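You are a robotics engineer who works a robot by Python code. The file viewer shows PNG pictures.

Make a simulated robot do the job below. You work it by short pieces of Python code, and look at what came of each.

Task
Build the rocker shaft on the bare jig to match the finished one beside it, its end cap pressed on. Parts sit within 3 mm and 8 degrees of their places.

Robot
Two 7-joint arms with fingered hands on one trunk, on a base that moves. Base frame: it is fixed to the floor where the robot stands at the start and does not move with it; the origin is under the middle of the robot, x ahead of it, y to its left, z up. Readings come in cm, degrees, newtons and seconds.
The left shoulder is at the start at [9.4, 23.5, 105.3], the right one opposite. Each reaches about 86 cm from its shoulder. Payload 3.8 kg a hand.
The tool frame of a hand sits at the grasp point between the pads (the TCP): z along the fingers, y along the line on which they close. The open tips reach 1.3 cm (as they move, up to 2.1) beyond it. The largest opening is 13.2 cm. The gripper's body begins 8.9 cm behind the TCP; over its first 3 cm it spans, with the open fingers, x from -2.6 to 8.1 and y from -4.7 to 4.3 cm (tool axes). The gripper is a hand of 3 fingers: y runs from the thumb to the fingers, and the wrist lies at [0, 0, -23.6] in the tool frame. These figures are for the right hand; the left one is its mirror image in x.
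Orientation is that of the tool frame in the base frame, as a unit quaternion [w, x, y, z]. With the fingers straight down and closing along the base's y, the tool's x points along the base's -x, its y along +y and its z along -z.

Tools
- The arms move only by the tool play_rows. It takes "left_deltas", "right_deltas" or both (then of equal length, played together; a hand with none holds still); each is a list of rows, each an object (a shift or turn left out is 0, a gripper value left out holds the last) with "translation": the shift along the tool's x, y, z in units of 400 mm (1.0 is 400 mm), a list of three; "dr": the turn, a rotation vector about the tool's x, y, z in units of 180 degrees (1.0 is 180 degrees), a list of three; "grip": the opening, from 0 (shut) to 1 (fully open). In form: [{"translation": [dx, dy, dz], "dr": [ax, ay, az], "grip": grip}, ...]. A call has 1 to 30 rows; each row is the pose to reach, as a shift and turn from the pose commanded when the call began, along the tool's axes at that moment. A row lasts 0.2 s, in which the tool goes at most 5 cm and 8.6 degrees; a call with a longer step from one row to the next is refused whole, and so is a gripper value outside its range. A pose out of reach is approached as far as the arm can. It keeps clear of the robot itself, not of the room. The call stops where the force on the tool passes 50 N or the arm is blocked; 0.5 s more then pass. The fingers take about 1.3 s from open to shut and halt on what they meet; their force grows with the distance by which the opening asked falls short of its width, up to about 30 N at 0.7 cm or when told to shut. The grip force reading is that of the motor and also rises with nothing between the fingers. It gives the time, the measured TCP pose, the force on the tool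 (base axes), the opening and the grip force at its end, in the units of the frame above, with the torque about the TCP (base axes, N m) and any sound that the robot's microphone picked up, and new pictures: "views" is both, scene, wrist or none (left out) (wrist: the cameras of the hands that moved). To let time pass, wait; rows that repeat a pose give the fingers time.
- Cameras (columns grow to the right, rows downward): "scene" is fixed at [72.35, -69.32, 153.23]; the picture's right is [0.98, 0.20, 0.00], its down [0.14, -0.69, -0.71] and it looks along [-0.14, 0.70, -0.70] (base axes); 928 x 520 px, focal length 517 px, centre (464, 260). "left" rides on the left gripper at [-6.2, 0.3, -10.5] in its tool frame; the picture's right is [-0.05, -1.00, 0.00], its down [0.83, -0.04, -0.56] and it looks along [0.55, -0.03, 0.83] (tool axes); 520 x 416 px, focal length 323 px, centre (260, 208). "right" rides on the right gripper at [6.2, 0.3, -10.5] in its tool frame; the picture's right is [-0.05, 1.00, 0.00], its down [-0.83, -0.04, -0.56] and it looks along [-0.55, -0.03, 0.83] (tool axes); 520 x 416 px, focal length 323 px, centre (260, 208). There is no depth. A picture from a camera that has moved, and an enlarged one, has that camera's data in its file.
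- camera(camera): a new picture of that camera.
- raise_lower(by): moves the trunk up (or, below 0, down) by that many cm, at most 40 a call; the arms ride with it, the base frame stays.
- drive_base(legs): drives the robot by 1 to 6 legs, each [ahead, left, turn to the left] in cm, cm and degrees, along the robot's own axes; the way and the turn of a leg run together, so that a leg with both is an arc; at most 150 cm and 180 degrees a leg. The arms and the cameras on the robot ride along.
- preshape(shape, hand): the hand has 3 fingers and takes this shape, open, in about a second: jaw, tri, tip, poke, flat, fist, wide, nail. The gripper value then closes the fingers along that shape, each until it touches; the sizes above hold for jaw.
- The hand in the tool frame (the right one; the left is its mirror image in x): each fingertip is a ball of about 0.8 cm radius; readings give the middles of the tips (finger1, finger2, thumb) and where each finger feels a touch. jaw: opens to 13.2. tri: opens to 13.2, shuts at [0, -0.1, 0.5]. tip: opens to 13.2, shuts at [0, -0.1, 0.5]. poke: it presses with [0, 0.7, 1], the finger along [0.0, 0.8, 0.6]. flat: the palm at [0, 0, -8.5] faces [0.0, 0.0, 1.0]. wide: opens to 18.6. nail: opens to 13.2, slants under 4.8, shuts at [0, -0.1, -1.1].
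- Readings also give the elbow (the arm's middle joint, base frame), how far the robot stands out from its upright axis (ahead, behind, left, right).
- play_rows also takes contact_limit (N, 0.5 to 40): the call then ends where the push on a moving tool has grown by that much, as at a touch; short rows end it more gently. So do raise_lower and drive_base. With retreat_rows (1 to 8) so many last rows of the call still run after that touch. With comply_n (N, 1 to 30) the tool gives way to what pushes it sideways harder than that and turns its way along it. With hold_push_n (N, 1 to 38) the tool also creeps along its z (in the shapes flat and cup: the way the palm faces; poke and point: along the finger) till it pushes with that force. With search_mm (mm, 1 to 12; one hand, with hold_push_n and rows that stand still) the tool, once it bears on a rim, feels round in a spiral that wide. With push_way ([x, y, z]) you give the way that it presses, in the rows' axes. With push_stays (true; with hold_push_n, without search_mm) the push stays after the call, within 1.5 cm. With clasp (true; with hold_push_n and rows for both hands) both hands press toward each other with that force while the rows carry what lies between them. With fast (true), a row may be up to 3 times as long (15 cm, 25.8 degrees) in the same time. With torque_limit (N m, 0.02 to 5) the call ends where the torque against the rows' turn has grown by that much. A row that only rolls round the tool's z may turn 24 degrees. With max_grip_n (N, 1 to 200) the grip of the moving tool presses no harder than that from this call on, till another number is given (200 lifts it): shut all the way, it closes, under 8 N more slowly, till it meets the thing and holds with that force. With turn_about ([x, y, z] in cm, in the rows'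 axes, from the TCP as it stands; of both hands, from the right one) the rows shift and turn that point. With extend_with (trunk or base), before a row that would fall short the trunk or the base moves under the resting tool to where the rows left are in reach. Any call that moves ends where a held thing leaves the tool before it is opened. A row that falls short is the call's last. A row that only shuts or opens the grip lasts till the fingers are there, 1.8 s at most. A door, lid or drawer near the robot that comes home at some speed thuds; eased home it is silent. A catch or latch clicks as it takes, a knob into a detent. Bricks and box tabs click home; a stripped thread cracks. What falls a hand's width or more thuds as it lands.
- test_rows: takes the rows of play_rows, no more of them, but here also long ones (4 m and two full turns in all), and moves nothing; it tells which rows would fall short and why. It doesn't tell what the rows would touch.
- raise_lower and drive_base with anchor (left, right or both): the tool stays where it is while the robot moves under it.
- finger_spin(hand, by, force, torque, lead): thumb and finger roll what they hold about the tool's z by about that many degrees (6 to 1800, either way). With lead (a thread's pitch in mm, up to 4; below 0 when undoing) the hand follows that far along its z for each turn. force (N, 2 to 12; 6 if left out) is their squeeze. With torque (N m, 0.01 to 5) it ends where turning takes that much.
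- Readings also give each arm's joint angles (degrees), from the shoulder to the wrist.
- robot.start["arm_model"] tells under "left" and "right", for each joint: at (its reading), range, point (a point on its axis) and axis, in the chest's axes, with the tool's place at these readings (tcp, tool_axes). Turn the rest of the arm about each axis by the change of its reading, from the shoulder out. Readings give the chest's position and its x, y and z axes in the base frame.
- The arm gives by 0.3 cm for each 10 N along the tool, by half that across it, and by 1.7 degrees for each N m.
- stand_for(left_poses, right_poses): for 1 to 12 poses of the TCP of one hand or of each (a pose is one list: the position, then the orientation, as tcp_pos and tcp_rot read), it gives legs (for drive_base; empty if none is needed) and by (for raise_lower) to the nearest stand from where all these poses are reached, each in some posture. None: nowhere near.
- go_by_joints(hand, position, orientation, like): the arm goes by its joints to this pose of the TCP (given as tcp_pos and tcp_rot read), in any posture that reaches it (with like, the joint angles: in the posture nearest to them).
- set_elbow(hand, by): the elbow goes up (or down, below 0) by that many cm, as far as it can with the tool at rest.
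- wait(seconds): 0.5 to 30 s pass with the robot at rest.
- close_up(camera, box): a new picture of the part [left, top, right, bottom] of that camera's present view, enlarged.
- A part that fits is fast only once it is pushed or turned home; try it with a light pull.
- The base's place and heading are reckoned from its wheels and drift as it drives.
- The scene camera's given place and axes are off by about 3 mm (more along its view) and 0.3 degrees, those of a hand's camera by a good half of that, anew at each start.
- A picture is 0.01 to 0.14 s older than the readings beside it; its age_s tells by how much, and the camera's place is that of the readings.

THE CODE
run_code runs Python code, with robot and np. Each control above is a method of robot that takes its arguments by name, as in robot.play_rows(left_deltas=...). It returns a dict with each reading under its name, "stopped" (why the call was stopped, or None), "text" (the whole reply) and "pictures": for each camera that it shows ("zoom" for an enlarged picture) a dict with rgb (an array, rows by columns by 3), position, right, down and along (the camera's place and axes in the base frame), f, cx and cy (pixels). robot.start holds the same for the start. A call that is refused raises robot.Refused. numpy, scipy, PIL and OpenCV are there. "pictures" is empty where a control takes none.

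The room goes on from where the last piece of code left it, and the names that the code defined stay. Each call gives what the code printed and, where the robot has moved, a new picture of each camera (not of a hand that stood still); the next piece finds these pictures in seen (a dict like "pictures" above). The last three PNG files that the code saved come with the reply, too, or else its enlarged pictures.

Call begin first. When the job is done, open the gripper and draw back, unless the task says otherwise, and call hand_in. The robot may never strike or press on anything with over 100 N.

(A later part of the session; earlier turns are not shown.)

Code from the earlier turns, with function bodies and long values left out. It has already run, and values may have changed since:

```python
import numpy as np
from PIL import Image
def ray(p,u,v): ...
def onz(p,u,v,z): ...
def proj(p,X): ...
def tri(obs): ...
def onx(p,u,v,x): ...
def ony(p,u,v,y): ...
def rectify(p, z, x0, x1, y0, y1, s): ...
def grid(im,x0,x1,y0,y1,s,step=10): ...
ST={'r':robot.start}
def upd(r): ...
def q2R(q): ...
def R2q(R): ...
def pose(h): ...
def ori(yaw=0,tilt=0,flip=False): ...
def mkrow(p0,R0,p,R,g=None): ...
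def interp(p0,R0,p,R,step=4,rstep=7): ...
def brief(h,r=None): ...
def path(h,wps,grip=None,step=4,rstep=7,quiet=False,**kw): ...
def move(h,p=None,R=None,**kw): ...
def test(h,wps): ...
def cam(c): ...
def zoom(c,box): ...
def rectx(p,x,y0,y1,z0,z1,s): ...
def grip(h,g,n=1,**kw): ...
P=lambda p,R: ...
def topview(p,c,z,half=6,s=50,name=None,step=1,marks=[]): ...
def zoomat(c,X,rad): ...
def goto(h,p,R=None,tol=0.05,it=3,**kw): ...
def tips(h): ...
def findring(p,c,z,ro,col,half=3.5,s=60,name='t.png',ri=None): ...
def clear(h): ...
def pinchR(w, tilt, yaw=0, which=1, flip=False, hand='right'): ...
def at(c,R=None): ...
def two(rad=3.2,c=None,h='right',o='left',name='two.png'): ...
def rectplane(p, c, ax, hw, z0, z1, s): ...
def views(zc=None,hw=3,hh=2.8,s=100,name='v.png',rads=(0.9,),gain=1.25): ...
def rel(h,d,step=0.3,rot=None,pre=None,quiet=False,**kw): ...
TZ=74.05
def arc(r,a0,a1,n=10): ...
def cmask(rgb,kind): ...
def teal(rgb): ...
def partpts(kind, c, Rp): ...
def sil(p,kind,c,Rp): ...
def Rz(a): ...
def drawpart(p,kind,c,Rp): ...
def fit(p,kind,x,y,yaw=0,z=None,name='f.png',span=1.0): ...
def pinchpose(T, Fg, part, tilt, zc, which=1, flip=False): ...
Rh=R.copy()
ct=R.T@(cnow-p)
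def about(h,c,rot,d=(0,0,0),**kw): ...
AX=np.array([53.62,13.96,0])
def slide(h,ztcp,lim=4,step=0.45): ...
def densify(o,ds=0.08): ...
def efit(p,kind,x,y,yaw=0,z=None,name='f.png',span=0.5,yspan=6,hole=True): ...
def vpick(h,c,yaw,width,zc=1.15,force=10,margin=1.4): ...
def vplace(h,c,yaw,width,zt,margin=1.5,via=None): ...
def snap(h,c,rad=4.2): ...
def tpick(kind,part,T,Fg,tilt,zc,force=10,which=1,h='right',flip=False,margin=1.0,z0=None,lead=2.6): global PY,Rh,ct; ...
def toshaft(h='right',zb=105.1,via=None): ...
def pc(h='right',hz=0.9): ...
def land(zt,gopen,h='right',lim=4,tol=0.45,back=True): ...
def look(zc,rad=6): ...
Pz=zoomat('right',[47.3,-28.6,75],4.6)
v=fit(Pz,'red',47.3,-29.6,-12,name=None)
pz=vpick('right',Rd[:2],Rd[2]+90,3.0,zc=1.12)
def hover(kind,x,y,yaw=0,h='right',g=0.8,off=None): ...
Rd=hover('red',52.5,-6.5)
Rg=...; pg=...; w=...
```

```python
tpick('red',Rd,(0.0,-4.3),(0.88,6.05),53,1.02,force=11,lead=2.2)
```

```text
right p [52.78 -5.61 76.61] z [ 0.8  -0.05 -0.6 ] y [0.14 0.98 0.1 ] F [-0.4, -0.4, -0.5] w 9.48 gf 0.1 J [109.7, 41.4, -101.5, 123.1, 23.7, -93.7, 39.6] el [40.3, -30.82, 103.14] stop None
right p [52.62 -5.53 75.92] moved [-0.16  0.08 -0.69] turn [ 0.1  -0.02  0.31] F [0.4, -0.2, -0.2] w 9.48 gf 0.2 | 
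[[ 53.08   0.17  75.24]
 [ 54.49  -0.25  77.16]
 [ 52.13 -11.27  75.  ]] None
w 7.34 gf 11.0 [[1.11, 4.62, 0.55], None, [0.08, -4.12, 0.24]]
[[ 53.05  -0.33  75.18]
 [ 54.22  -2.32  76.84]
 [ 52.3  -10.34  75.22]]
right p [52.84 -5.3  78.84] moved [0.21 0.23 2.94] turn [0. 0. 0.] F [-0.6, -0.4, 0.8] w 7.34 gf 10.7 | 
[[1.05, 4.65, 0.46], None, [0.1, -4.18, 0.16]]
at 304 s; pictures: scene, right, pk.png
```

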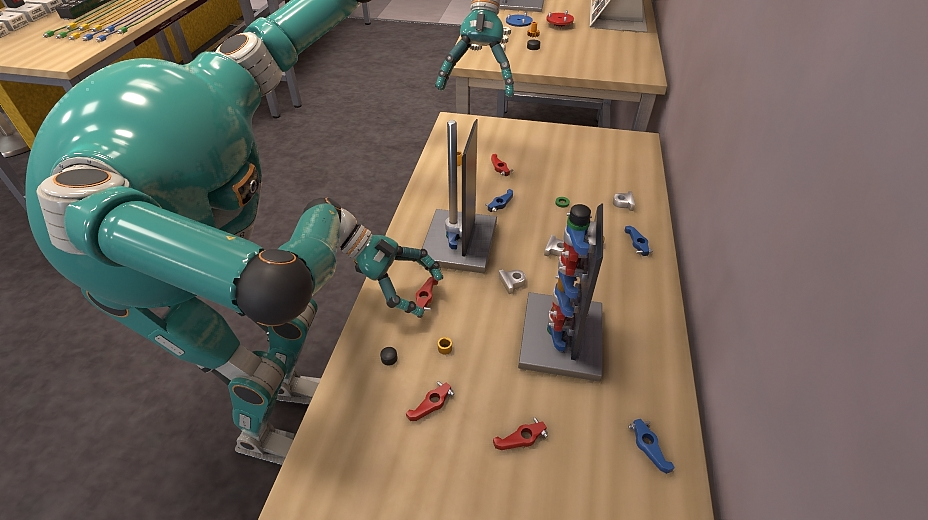

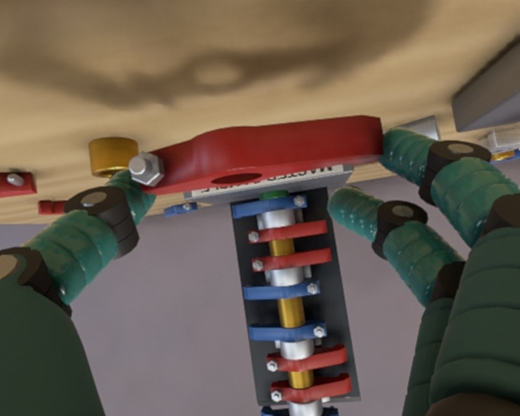

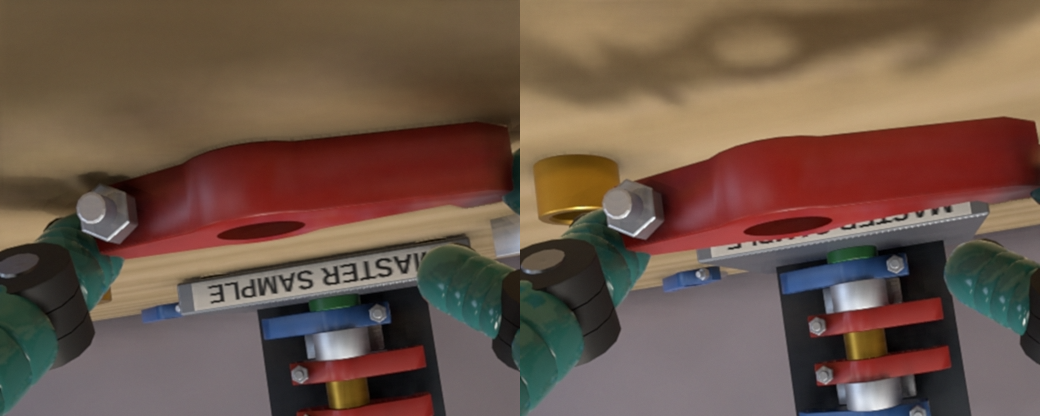

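```python
toshaft(via=[[52,-7,92],[49,2,108]],zb=105.0)
ps=views(zc=105,hw=3.6,hh=3,s=85,rads=(0.9,1.57))
```

```text
right p [ 53.9   14.71 106.67] z [ 0.8  -0.06 -0.6 ] y [0.15 0.98 0.09] F [-1.0, 0.6, -0.7] w 7.34 gf 11.5 J [148.0, 19.8, -81.1, 86.4, 66.4, -96.8, 17.3] el [36.21, -13.77, 121.86] stop None
[[1.12, 4.58, 0.48], None, [0.1, -4.23, 0.23]]
at 310 s; pictures: scene, right, v.png
```

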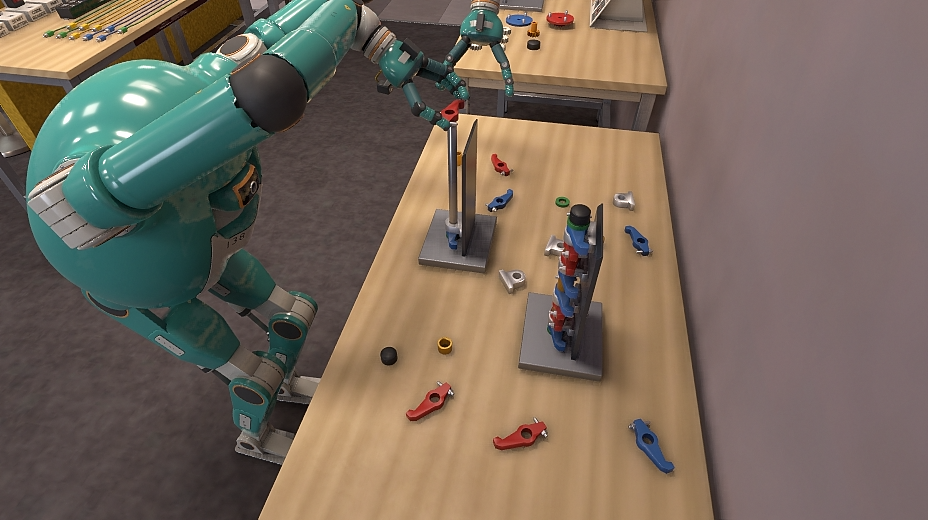

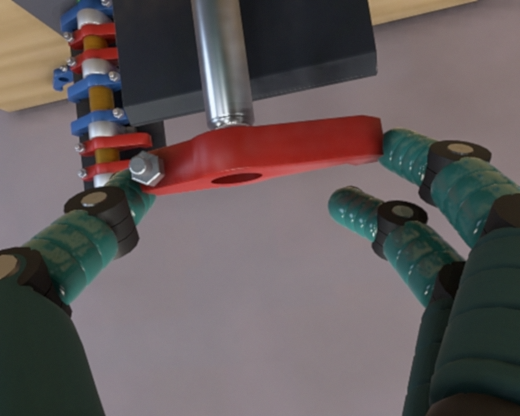

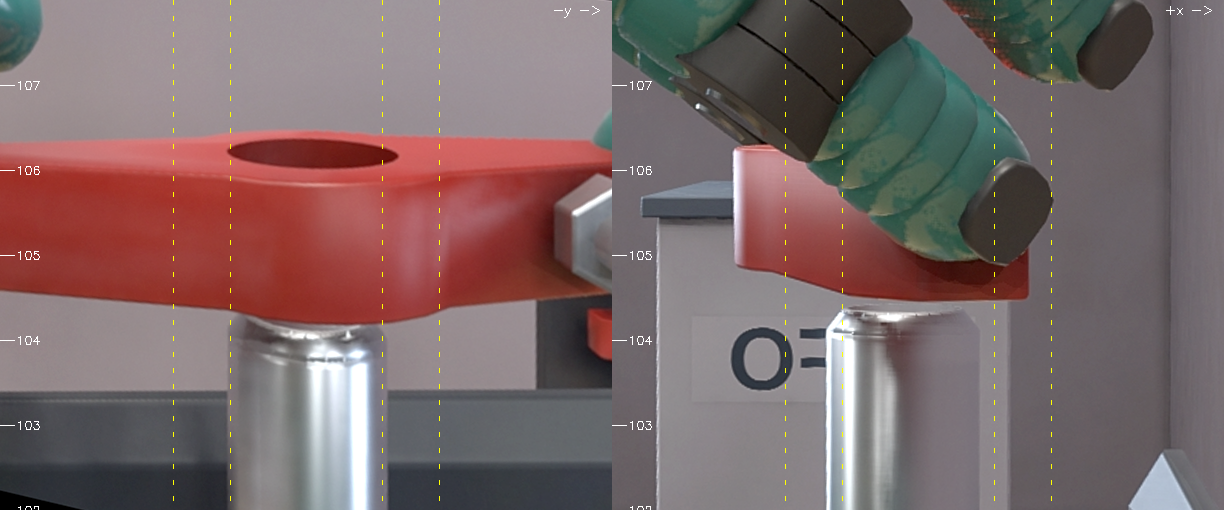

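```python
r=about('right',pc(hz=0.7),[0,0.7,0],d=[0.40,0.0,0],step=0.2)
ps=views(zc=105,hw=3.6,hh=3,s=85,rads=(0.9,1.57))
```

```text
right p [ 54.29  14.81 106.67] moved [0.39 0.1  0.  ] turn [ 0.51  0.58 -0.13] F [-0.8, 0.2, -0.4] w 7.34 gf 11.2 |
at 311 s; pictures: scene, right, v.png
```

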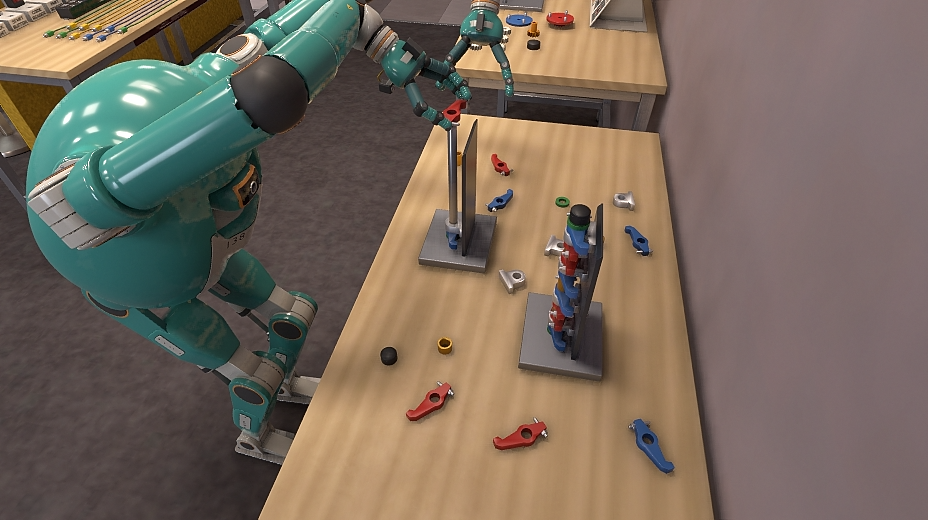

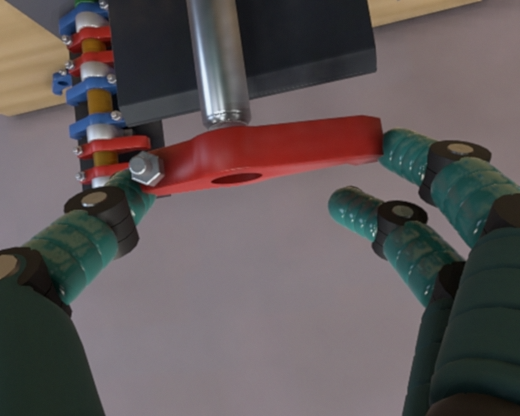

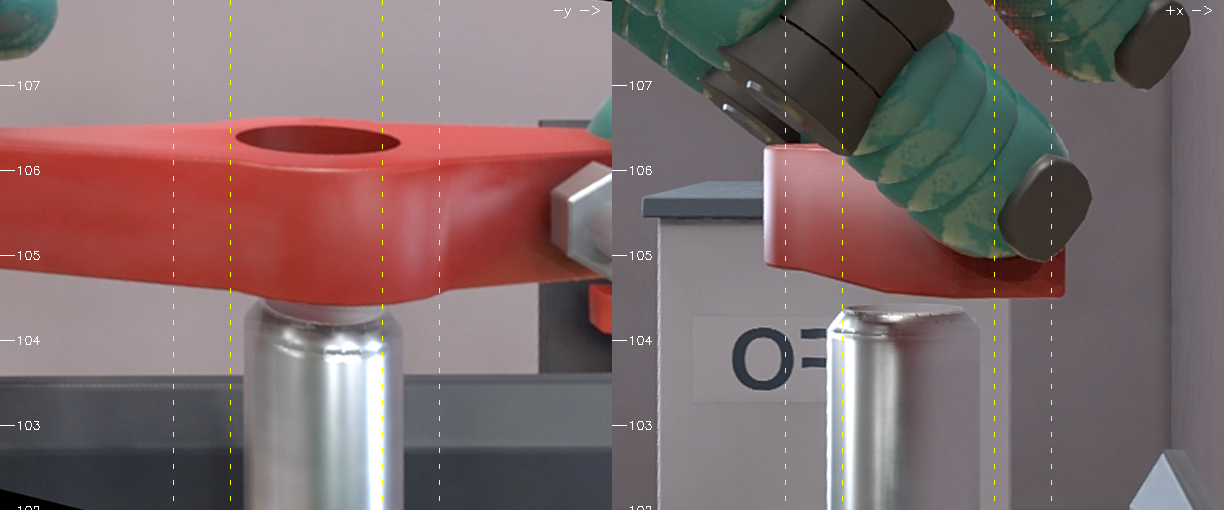

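```python
r=rel('right',[0,0,-2.2],step=0.15,pre=[0.05,-0.05,0],contact_limit=4)
if not r['stopped']:
    r=about('right',AX,[0,0,3.5],step=0.05,contact_limit=4)
    r=rel('right',[0,0,-4.5],step=0.2,contact_limit=4); print(r.get('right_touch'))
    if not r['stopped']: slide('right',83.2)
print(tips('right'),ST['r'].get('right_touch'))
a,b=look(82)
```

```text
right p [ 54.19  14.61 104.51] moved [-0.1  -0.2  -2.16] turn [-0.06 -0.1   0.1 ] F [0.6, -1.0, -0.5] w 7.34 gf 10.7 | 
right p [ 54.19  14.74 104.61] moved [0.   0.13 0.1 ] turn [-0.03  0.05  3.19] F [1.3, 1.6, 0.1] w 7.34 gf 11.0 | 
right p [54.24 14.62 99.97] moved [ 0.05 -0.12 -4.64] turn [0. 0. 0.] F [0.7, 0.2, -0.4] w 7.34 gf 11.2 | 
[[1.07, 4.61, 0.44], None, [0.13, -4.11, 0.17]]
right p [54.35 14.68 91.03] moved [ 0.11  0.06 -8.94] turn [0. 0. 0.] F [0.5, -0.3, -0.3] w 7.33 gf 10.7 | 
right p [54.31 14.59 83.19] moved [-0.04 -0.09 -7.84] turn [ 0.15 -0.   -0.05] F [1.5, 1.6, 0.1] w 7.3 gf 10.9 | 
[[54.5  19.81 82.47]
 [55.78 17.87 84.11]
 [54.18  9.77 82.51]] [[1.14, 4.58, 0.52], None, [0.07, -4.2, 0.2]]
at 329 s; pictures: scene, right, v.png
```

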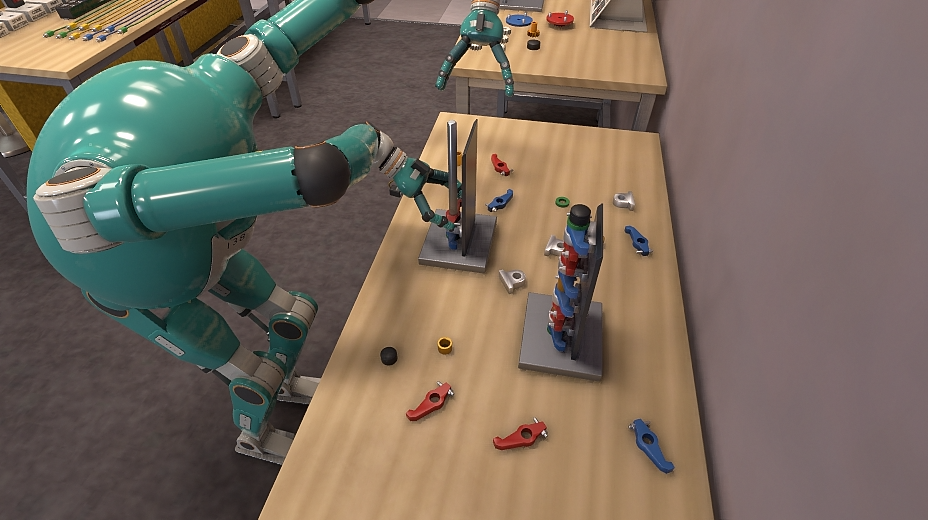

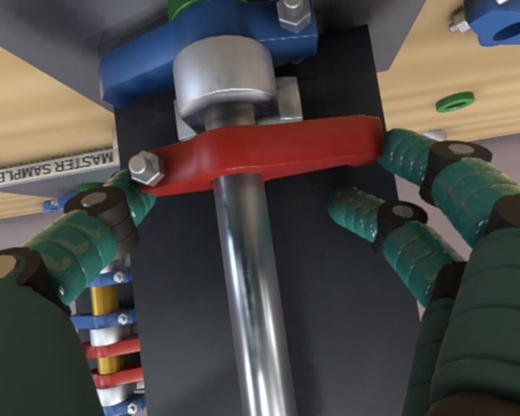

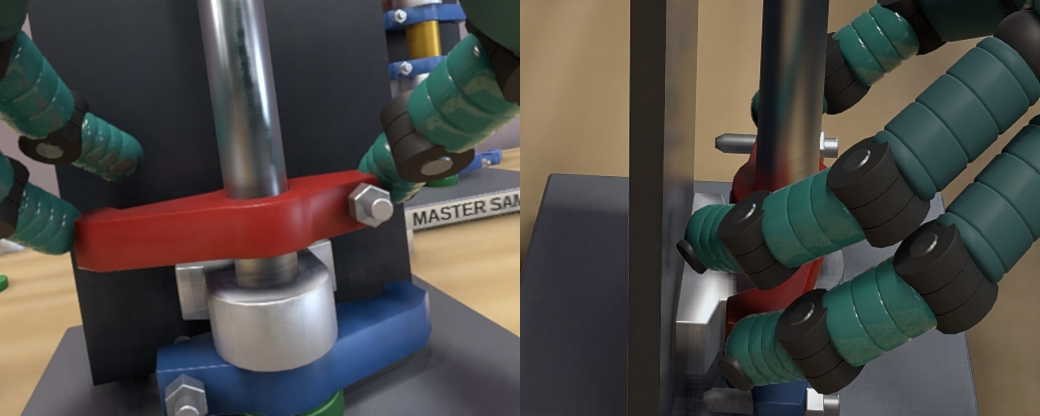

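```python
r=about('right',AX,[0,0,-2.0],step=0.05,contact_limit=3.5)
ok=land(81.95,0.71)
def yawcheck(kind,z):
    Lz=zoomat('left',[AX[0],AX[1],z+1],5.5); v=efit(Lz,kind,AX[0],AX[1],0,z=z,name=None,span=0.3,yspan=9,hole=False)
    Rz_=zoomat('right',[AX[0],AX[1],z+1],5.5); v2=efit(Rz_,kind,AX[0],AX[1],0,z=z,name=None,span=0.3,yspan=9,hole=False)
    Image.fromarray(np.hstack([drawpart(p,kind,np.array([u[0],u[1],z]),Rz(u[2]))[::-1,::-1] for p,u in((Rz_,v2),(Lz,v))])).save('v.png')
yawcheck('red',80.15)
```

```text
right p [54.32 14.59 83.19] moved [0.01 0.   0.  ] turn [-0.16  0.05 -1.74] F [1.2, 1.4, 0.3] w 7.3 gf 10.9 | 
right p [54.1  14.79 82.94] moved [-0.22  0.2  -0.25] turn [ 0.1  -0.01  0.05] F [0.7, 1.5, 1.1] w 7.3 gf 10.7 | 
right p [54.12 14.73 82.03] moved [ 0.02 -0.06 -0.91] turn [ 0.05  0.   -0.1 ] F [0.2, -0.5, 0.4] w 7.3 gf 11.0 | stopped in row 11 (right hand): the force on the tool changed by as mu
[[54.47 19.94 81.31]
 [55.55 17.98 83.  ]
 [53.84  9.92 81.36]] [[1.05, 4.61, 0.45], [-1.61, 3.53, 1.44], [0.08, -4.27, 0.08]]
[None, [-1.64, 6.03, 1.3], None]
right p [52.83 14.63 83.54] moved [-1.31 -0.08  1.53] turn [ 0.05  0.   -0.1 ] F [-0.5, 0.5, 0.0] w 9.29 gf 0.1 | 
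right p [46.66 14.57 87.57] moved [-6.17 -0.06  4.03] turn [0. 0. 0.] F [0.0, 0.0, -0.1] w 9.29 gf 0.1 | 
efit red [53.64 14.03  1.22] score 0.94
efit red [54.32 14.12 -0.52] score 0.62
at 338 s; pictures: scene, right, v.png
```

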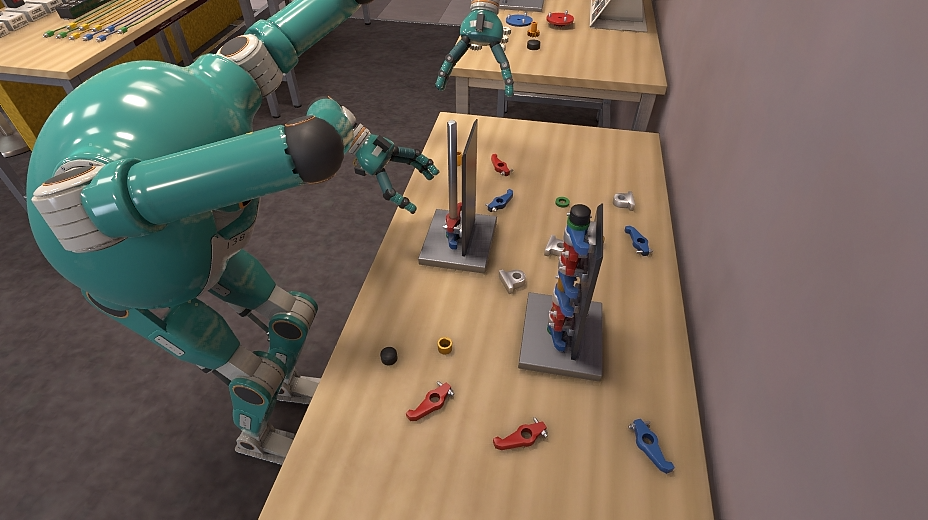

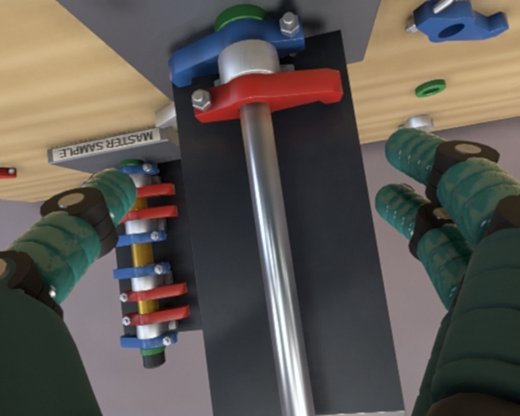

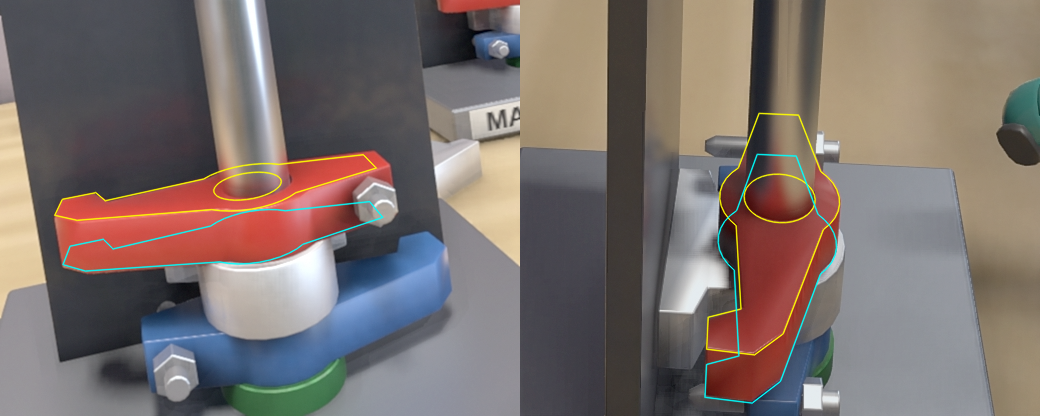

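```python
r=path('right',[([44,0,88],ori(0,30)),([54,-13,83],ori(0,10))],step=4,quiet=True)
G=hover('gold',58.2,-14.5,g=0.5); G[2]=0
tpick('gold',G,(0,-2.1),(0,2.1),33,1.3,force=6,lead=1.2)
```

```text
efit gold [ 58.32 -14.64   1.1 ] score 0.72
right p [ 58.61 -14.71  76.73] z [ 0.54  0.02 -0.84] y [0.23 0.96 0.17] F [0.1, -0.2, -0.5] w 3.44 gf 0.0 J [105.6, 63.9, -86.3, 115.0, 49.5, -68.1, 13.5] el [35.74, -41.86, 104.77] stop None
right p [ 58.6  -14.79  76.15] moved [-0.01 -0.08 -0.58] turn [0. 0. 0.] F [-0.2, 0.3, 0.8] w 3.44 gf 0.1 | 
[[ 58.49 -12.04  75.54]
 [ 60.43 -12.72  76.77]
 [ 58.26 -17.33  75.39]] None
w 1.76 gf 6.2 [[1.07, 1.46, 0.55], None, [0.33, -1.12, 0.41]]
[[ 58.44 -12.52  75.39]
 [ 60.07 -13.85  76.74]
 [ 58.38 -16.43  75.51]]
right p [ 58.58 -14.72  79.27] moved [-0.02  0.08  3.11] turn [-0.04  0.03  0.12] F [-0.8, -0.2, -0.8] w 1.75 gf 5.6 | 
[[1.08, 1.4, 0.42], None, [0.3, -1.08, 0.41]]
at 351 s; pictures: scene, right, a.png, pk.png
```

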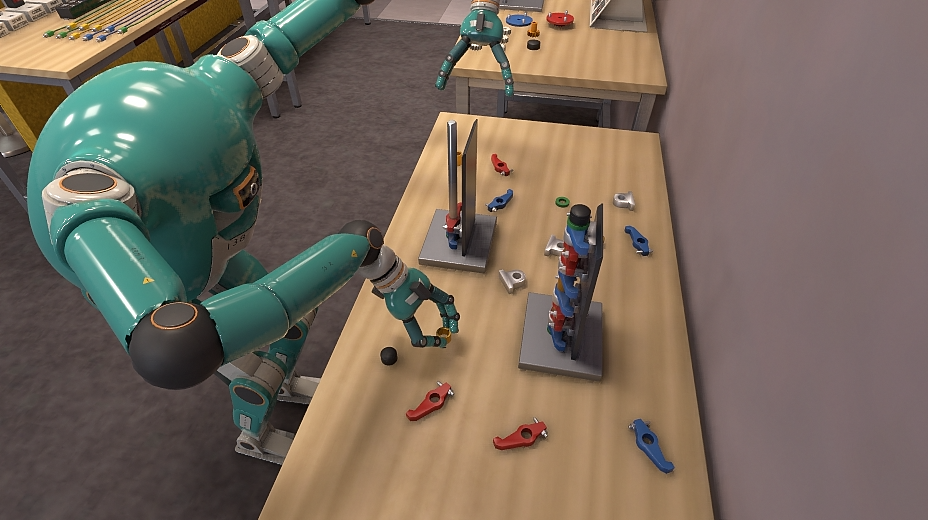

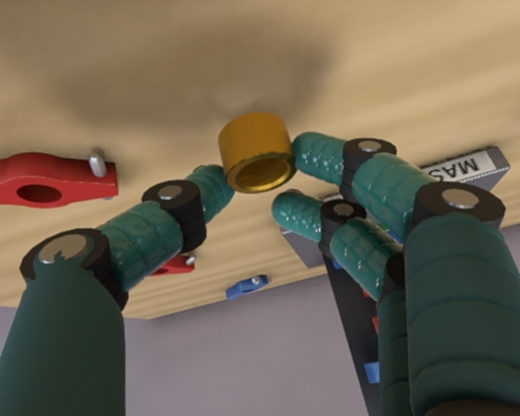

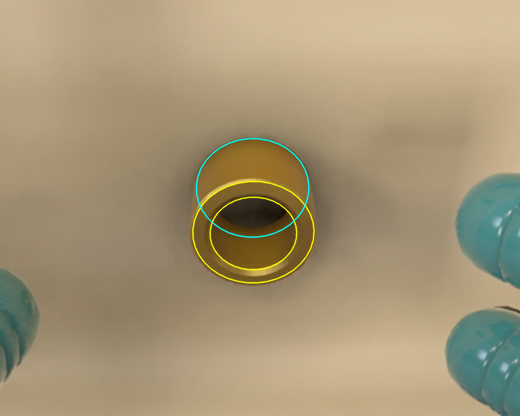

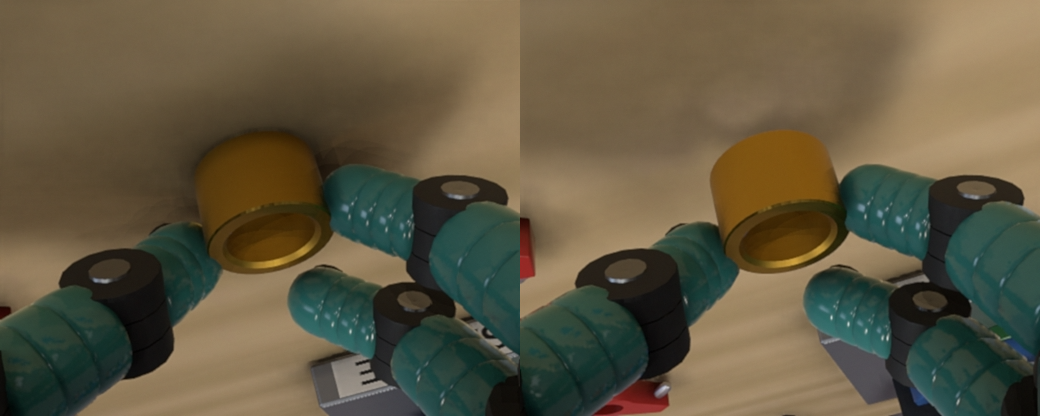

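```python
toshaft(via=[[54,-9,92],[49,2,108]],zb=105.1)
ps=views(zc=105,hw=3.6,hh=3,s=85,rads=(0.9,1.3))
```

```text
right p [ 54.08  13.53 107.16] z [ 0.54  0.02 -0.84] y [0.23 0.96 0.17] F [-0.6, -0.3, 0.0] w 1.82 gf 6.0 J [145.9, 23.5, -73.6, 75.6, 82.5, -94.9, 9.3] el [36.85, -16.09, 121.09] stop None
[[1.14, 1.43, 0.54], None, [0.29, -1.05, 0.38]]
at 357 s; pictures: scene, right, v.png
```

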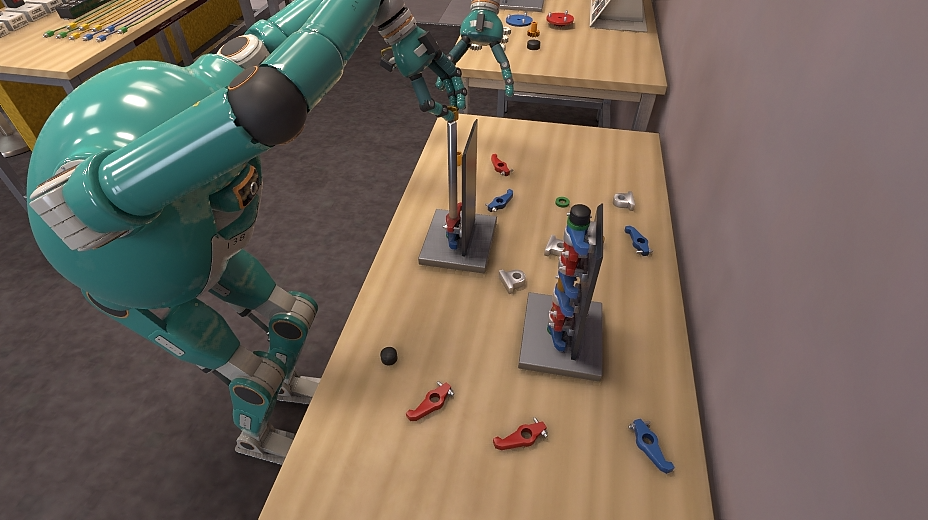

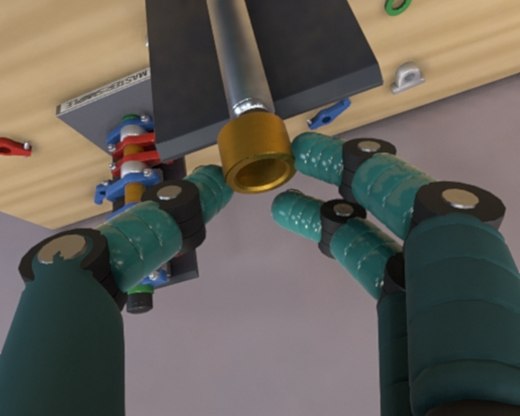

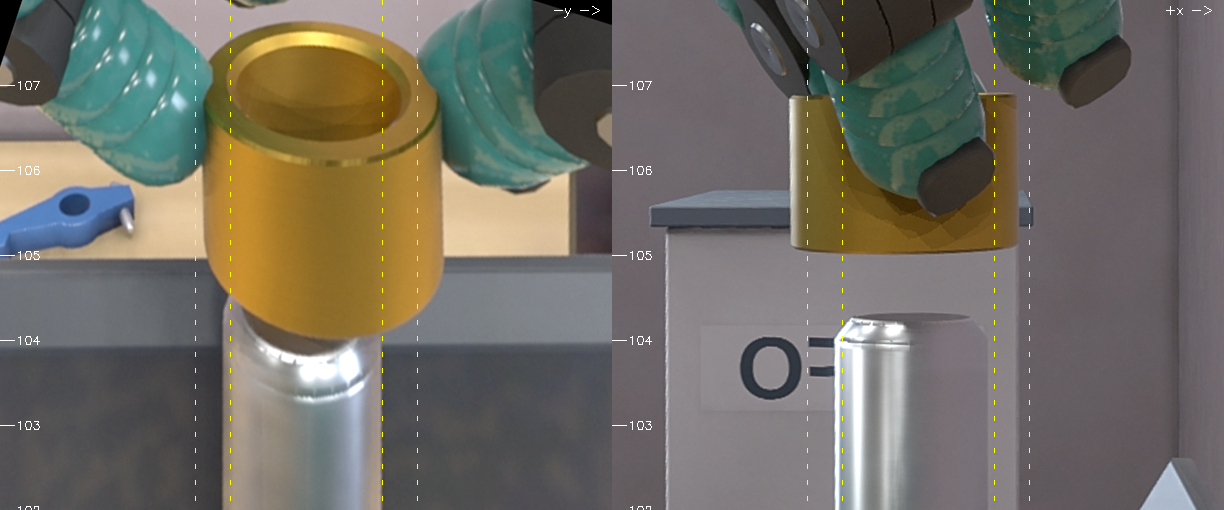

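```python
r=rel('right',[0.09,0.25,-0.3],step=0.15)
ps=views(zc=105,hw=3.6,hh=3,s=85,rads=(0.9,1.3),name='v0.png')
r=rel('right',[0,0,-2.4],step=0.15,contact_limit=3.5)
if not r['stopped']:
    r=rel('right',[0,0,-3],step=0.2,contact_limit=4); print(r.get('right_touch'))
    if not r['stopped']: ok=land(83.67,0.29)
a,b=look(82)
```

```text
right p [ 54.03  13.89 106.9 ] moved [-0.05  0.36 -0.26] turn [-0.11  0.02 -0.03] F [-0.1, -0.3, -0.8] w 1.82 gf 6.3 | 
right p [ 54.16  13.83 104.55] moved [ 0.13 -0.06 -2.35] turn [0. 0. 0.] F [0.1, 0.4, -0.8] w 1.83 gf 6.1 | 
right p [ 54.32  13.82 101.6 ] moved [ 0.16 -0.01 -2.95] turn [-0.02 -0.11 -0.01] F [0.9, -1.5, -0.1] w 1.85 gf 6.1 | 
[[1.1, 1.34, 0.52], None, [0.36, -1.14, 0.21]]
right p [54.18 13.92 92.72] moved [-0.14  0.1  -8.88] turn [ 0.14 -0.01 -0.08] F [1.0, -2.8, 0.2] w 1.85 gf 6.1 | 
right p [54.24 13.87 84.56] moved [ 0.06 -0.05 -8.16] turn [-0.06 -0.01  0.22] F [0.7, -1.7, 0.3] w 1.85 gf 6.2 | 
right p [54.21 13.8  83.61] moved [-0.03 -0.07 -0.95] turn [0.01 0.14 0.02] F [0.7, -1.7, 1.1] w 1.85 gf 6.1 | stopped in row 11 (right hand): the force on the tool changed by as mu
[[53.95 15.99 82.91]
 [55.68 14.75 84.19]
 [54.   12.15 82.92]] [[1.13, 1.3, 0.36], None, [0.37, -1.23, 0.3]]
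[None, [-1.62, 2.48, 1.39], None]
right p [52.54 13.96 85.14] moved [-1.55 -0.03  1.43] turn [0. 0. 0.] F [0.3, 1.0, 0.2] w 3.81 gf 0.1 | 
right p [46.48 13.81 88.93] moved [-6.06 -0.15  3.79] turn [0. 0. 0.] F [-0.6, -0.8, 0.9] w 3.81 gf 0.0 |
at 381 s; pictures: scene, right, v0.png, v.png
```

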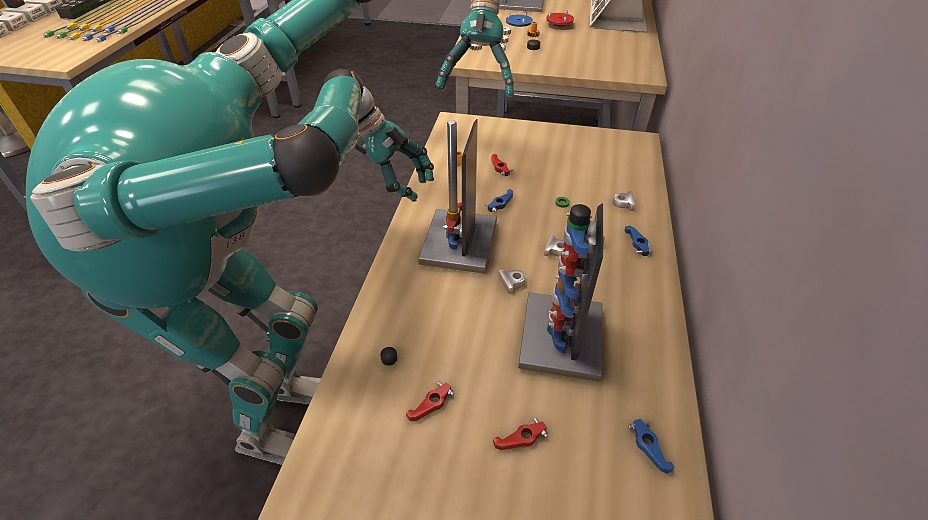

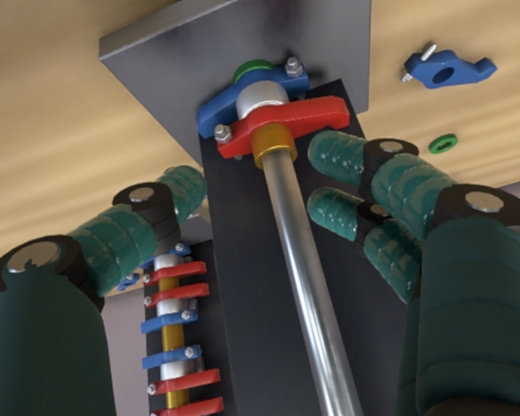

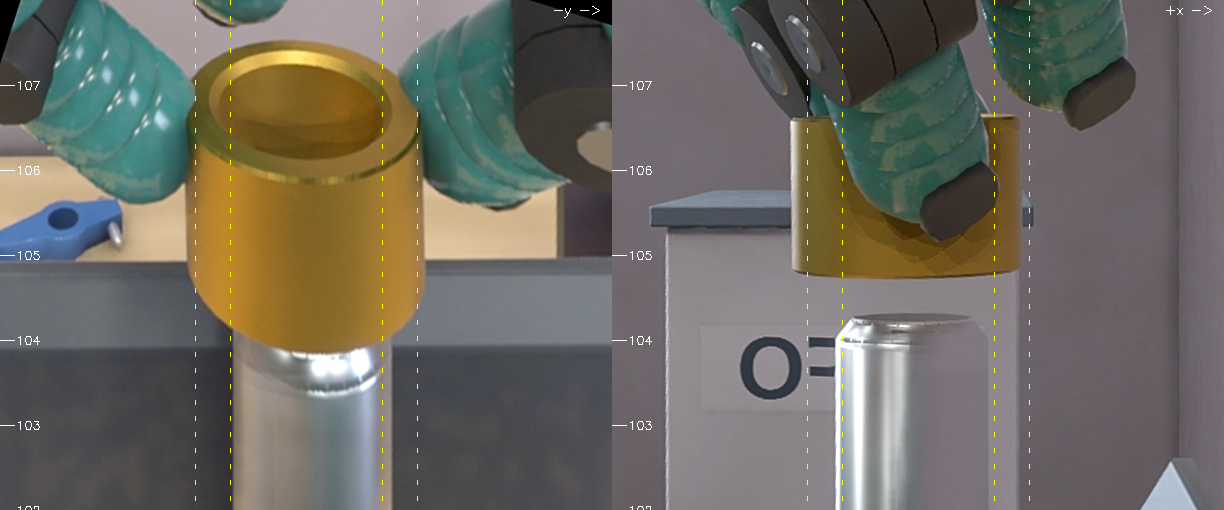

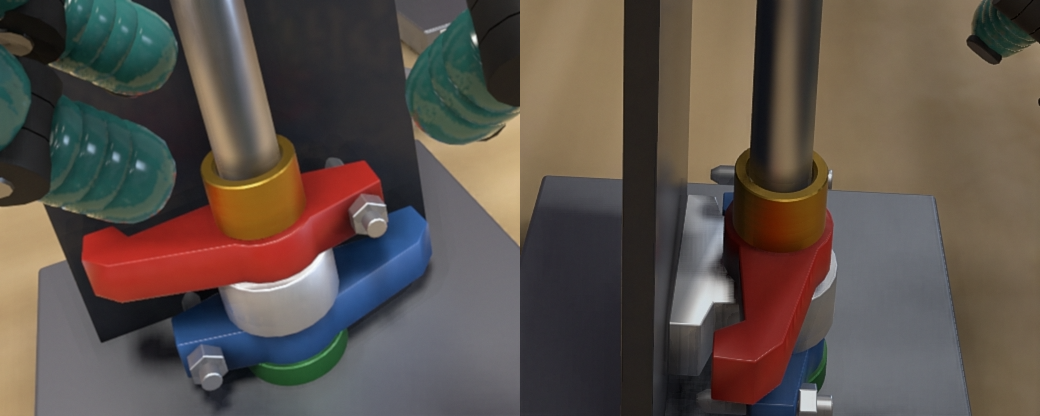

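```python
def locate(h,kind,x,y,yaw,hy,z=81,name='l.png',span=0.8,tilt=0,g=0.5):
    R=ori(hy,tilt); off=R[:,0]*(1.5 if h=='right' else -1.5); off[2]=0
    move(h,np.array([x,y,z])+off,R,grip=g,quiet=True); grip(h,g); clear(h)
    Pz=zoomat(h,[x,y,75],5)
    if kind in('red','blue'):
        v=fit(Pz,kind,x,y,yaw,name=None); return efit(Pz,kind,*v,name=name,span=0.2,yspan=3)
    return efit(Pz,kind,x,y,yaw,name=name,span=span,yspan=12 if kind=='ped' else 0)
r=path('right',[([44,0,90],ori(0,25)),([52,-15,86],ori(20,0))],step=4,quiet=True)
Rd=locate('right','red',58.8,-25.8,146,56,g=0.7)
pz=vpick('right',Rd[:2],Rd[2]-90,3.0,zc=1.12)
print(test('right',[([55,-15,81],ori(-10,0)),([52.5,-6.5,79],ori(-90,0)),([52.5,-6.5,75.7],ori(-90,0))]).split('\n')[0])
```

```text
clear {'jig': (29.7, 'fore'), 'master': (16.6, 'fore')}
fit red [ 59.34 -25.35 150.43] cover 0.97
efit red [ 59.36 -25.34 150.83] score 0.85
right p [ 59.47 -25.28  76.92] z [-0. -0. -1.] y [-0.87  0.49  0.  ] F [0.1, -0.9, -0.5] w 4.45 gf 0.1 J [105.9, 64.8, -81.1, 82.5, 93.5, -79.1, -109.5] el [35.26, -42.45, 105.82] stop None
right p [ 59.42 -25.27  75.64] moved [-0.05  0.01 -1.28] turn [ 0.06 -0.1   0.  ] F [-0.1, 0.2, -0.4] w 4.45 gf 0.2 | 
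w 2.53 gf 10.4 [[1.04, 1.7, 0.46], [-0.99, 1.22, 0.41], [0.18, -1.42, 0.41]]
right p [ 59.43 -25.32  79.13] moved [ 0.03 -0.03  3.53] turn [ 0.06 -0.1   0.  ] F [-1.1, 0.0, -0.8] w 2.47 gf 10.2 | 
[[0.96, 1.53, 0.53], [-1.05, 1.16, 0.43], [0.2, -1.45, 0.43]]
every row is in reach
at 392 s; pictures: scene, right, l.png
```

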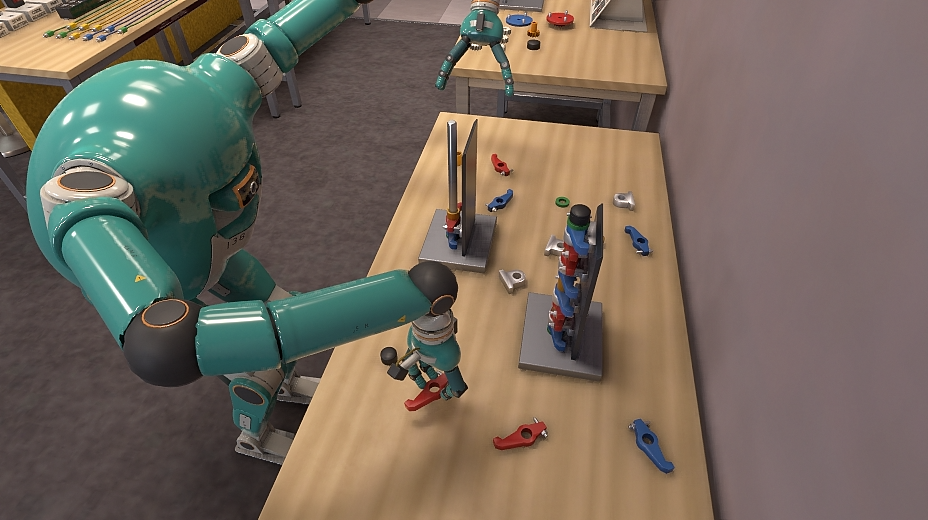

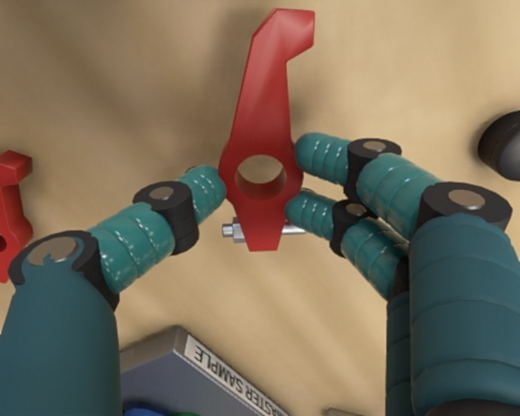

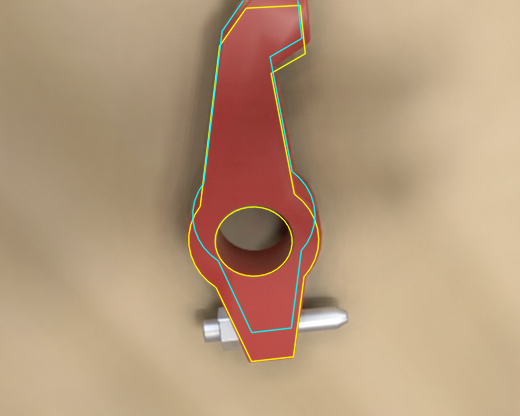

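```python
vplace('right',[52.5,-6.5],-90,3.0,pz[2],via=[([55,-15,81],ori(-10,0))])
Rd=hover('red',52.5,-6.5)
tpick('red',Rd,(0.0,-4.3),(0.88,6.05),53,1.02,force=11,lead=2.2)
ct=ct+Rh.T@np.array([-0.25,0,0])
toshaft(via=[[52,-7,92],[49,2,108]],zb=105.1)
ps=views(zc=105,hw=3.6,hh=3,s=85,rads=(0.9,1.57))
```

```text
right p [52.48 -6.6  76.31] z [-0.   -0.01 -1.  ] y [ 1. -0.  0.] F [0.6, -0.2, -1.0] w 2.39 gf 10.0 J [114.1, 47.2, -87.1, 93.5, 91.8, -77.3, 71.1] el [40.16, -32.86, 106.22] stop None
right p [52.57 -6.52 75.62] moved [ 0.09  0.08 -0.69] turn [ 0.08 -0.08 -0.08] F [0.0, -0.1, 0.4] w 2.36 gf 9.9 | stopped in row 10 (right hand): the force on the tool changed by as mu
fit red [52.96 -6.21 -0.55] cover 0.96
efit red [52.95 -6.25 -1.05] score 0.85
right p [53.3  -5.43 76.5 ] z [ 0.79 -0.07 -0.61] y [0.17 0.98 0.1 ] F [1.4, -1.4, 0.2] w 9.72 gf 0.0 J [112.3, 40.6, -102.5, 121.8, 26.5, -93.4, 41.2] el [41.03, -30.0, 103.52] stop None
right p [53.31 -5.49 75.93] moved [ 0.01 -0.06 -0.57] turn [0. 0. 0.] F [1.1, 0.0, 2.0] w 9.72 gf 0.0 | 
[[ 54.03   0.13  75.18]
 [ 55.44  -0.27  77.07]
 [ 52.79 -11.19  75.07]] [None, None, [0.53, -6.4, 1.31]]
w 7.29 gf 11.0 [[1.07, 4.63, 0.53], None, [0.11, -4.06, 0.14]]
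[[ 53.87  -0.29  74.86]
 [ 55.    -2.36  76.73]
 [ 52.79 -10.16  75.05]]
right p [53.21 -5.38 78.79] moved [-0.13  0.07  3.08] turn [0. 0. 0.] F [-0.2, 0.2, -1.0] w 7.3 gf 11.1 | 
[[1.11, 4.63, 0.44], None, [0.18, -4.15, 0.15]]
!! stopped: stopped in row 4 (right hand): the held thing left the tool; the commanded pose is now the measured one err 31.20
right p [ 54.2   14.58 106.7 ] z [ 0.79 -0.06 -0.61] y [0.15 0.98 0.1 ] F [-0.2, 0.3, -0.4] w 6.57 gf 0.1 J [144.4, 19.5, -76.6, 86.0, 62.5, -100.1, 15.2] el [37.1, -13.94, 119.88] stop None
None
at 427 s; pictures: scene, right, a.png, pk.png, v.png
```

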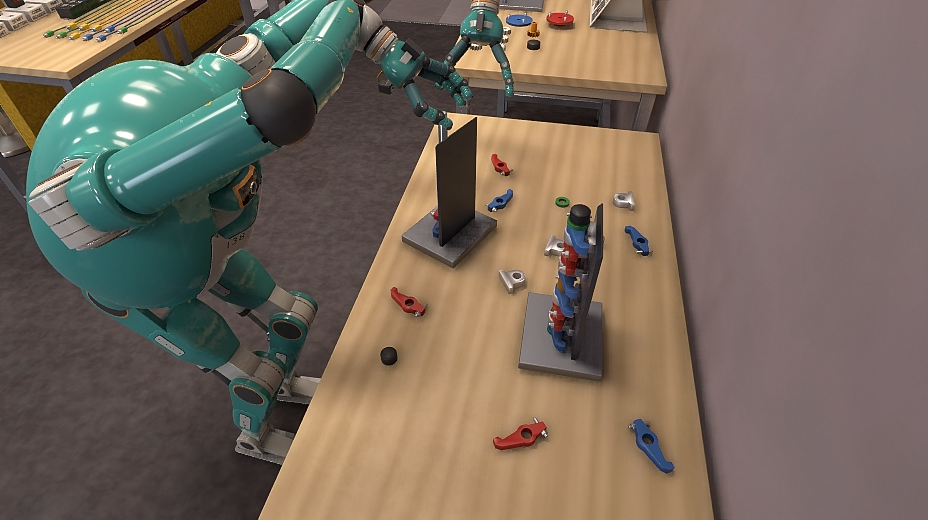

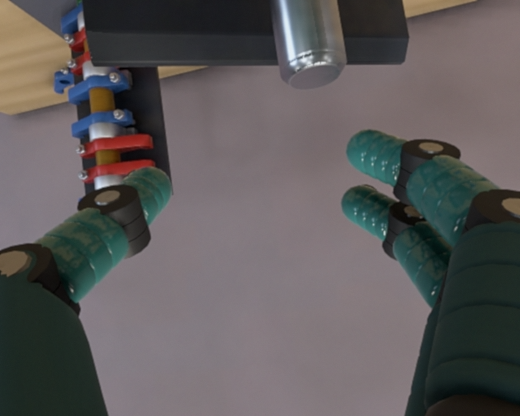

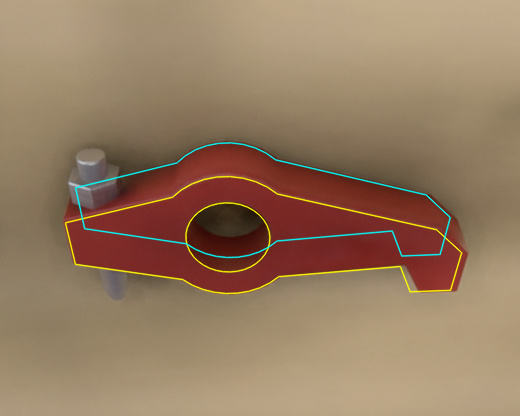

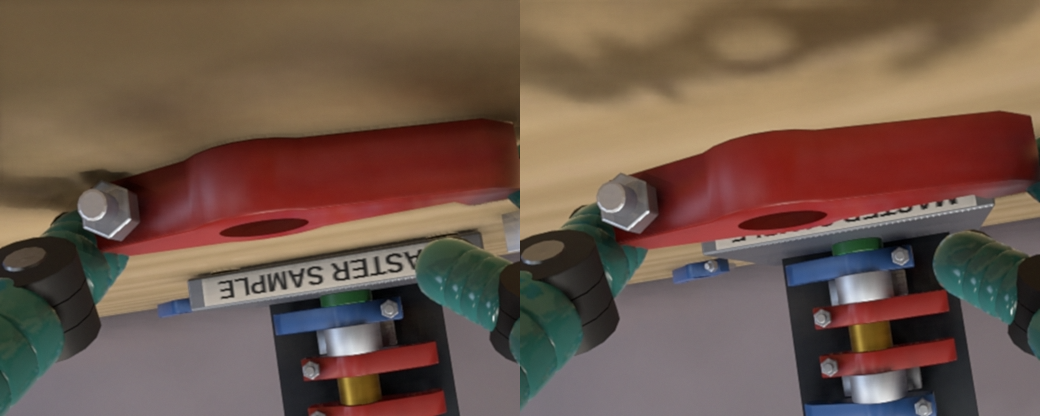

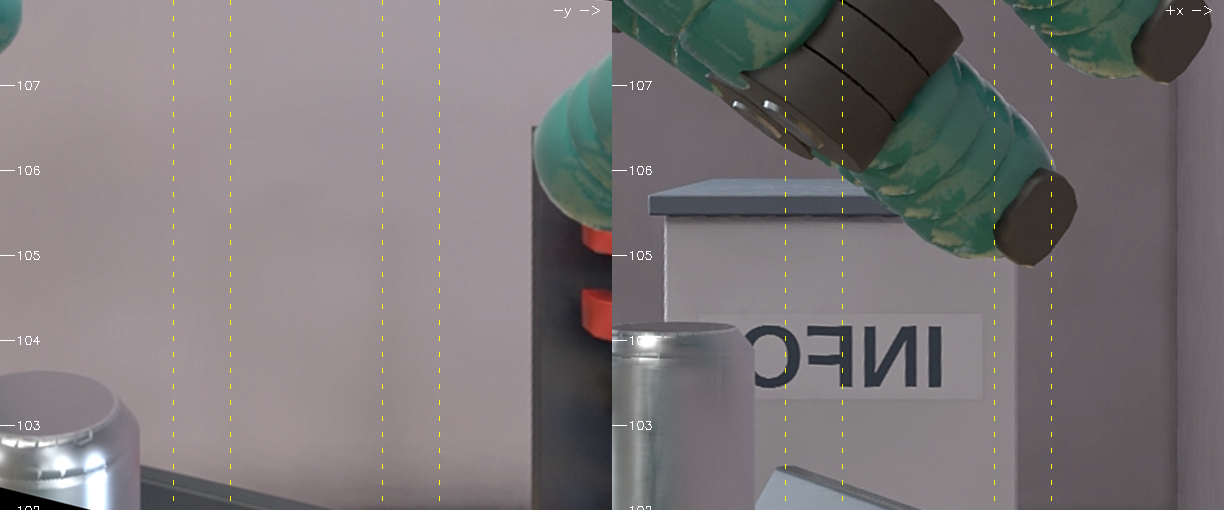

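```python
class Halt(Exception): pass
_path=path
def path(h,wps,**kw):
    r=_path(h,wps,**kw)
    last=[w[0] for w in wps if w[0] is not None]
    err=np.linalg.norm(pose(h)[0]-np.array(last[-1],float)) if last else 0
    if not kw.get('contact_limit') and (r['stopped'] or err>1.0): raise Halt('%s err %.1f'%(r['stopped'],err))
    if r['stopped'] and 'left the tool' in r['stopped']: raise Halt(r['stopped'])
    return r
_rel=rel
def rel(h,d,**kw):
    r=_rel(h,d,**kw)
    if r['stopped'] and ('left the tool' in r['stopped'] or not kw.get('contact_limit')): raise Halt(r['stopped'])
    return r
r=rel('right',[0,0,3],step=1)
r=rel('right',[-9,-9,0],step=2)
Sa=zoom('scene',[370,100,540,280])
La=cam('left'); Image.fromarray(La['rgb'][::-1,::-1]).save('a.png')
Lz=zoomat('left',[52,16,80],10); Image.fromarray(Lz['rgb'][::-1,::-1]).save('b.png')
im=rectify(Sa,76.15,38,68,0,30,28); Image.fromarray(grid(im,38,68,0,30,28,5)).save('c.png')
```

```text
right p [ 54.31  14.59 109.58] moved [0.11 0.01 2.88] turn [-0.04  0.11 -0.15] F [0.3, 0.6, 0.2] w 6.57 gf 0.0 | 
right p [ 45.24   5.41 109.84] moved [-9.07 -9.18  0.26] turn [ 0.13 -0.23  0.2 ] F [-0.1, 0.6, -0.9] w 6.57 gf 0.2 |
at 429 s; pictures: scene, right, a.png, b.png, c.png
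```

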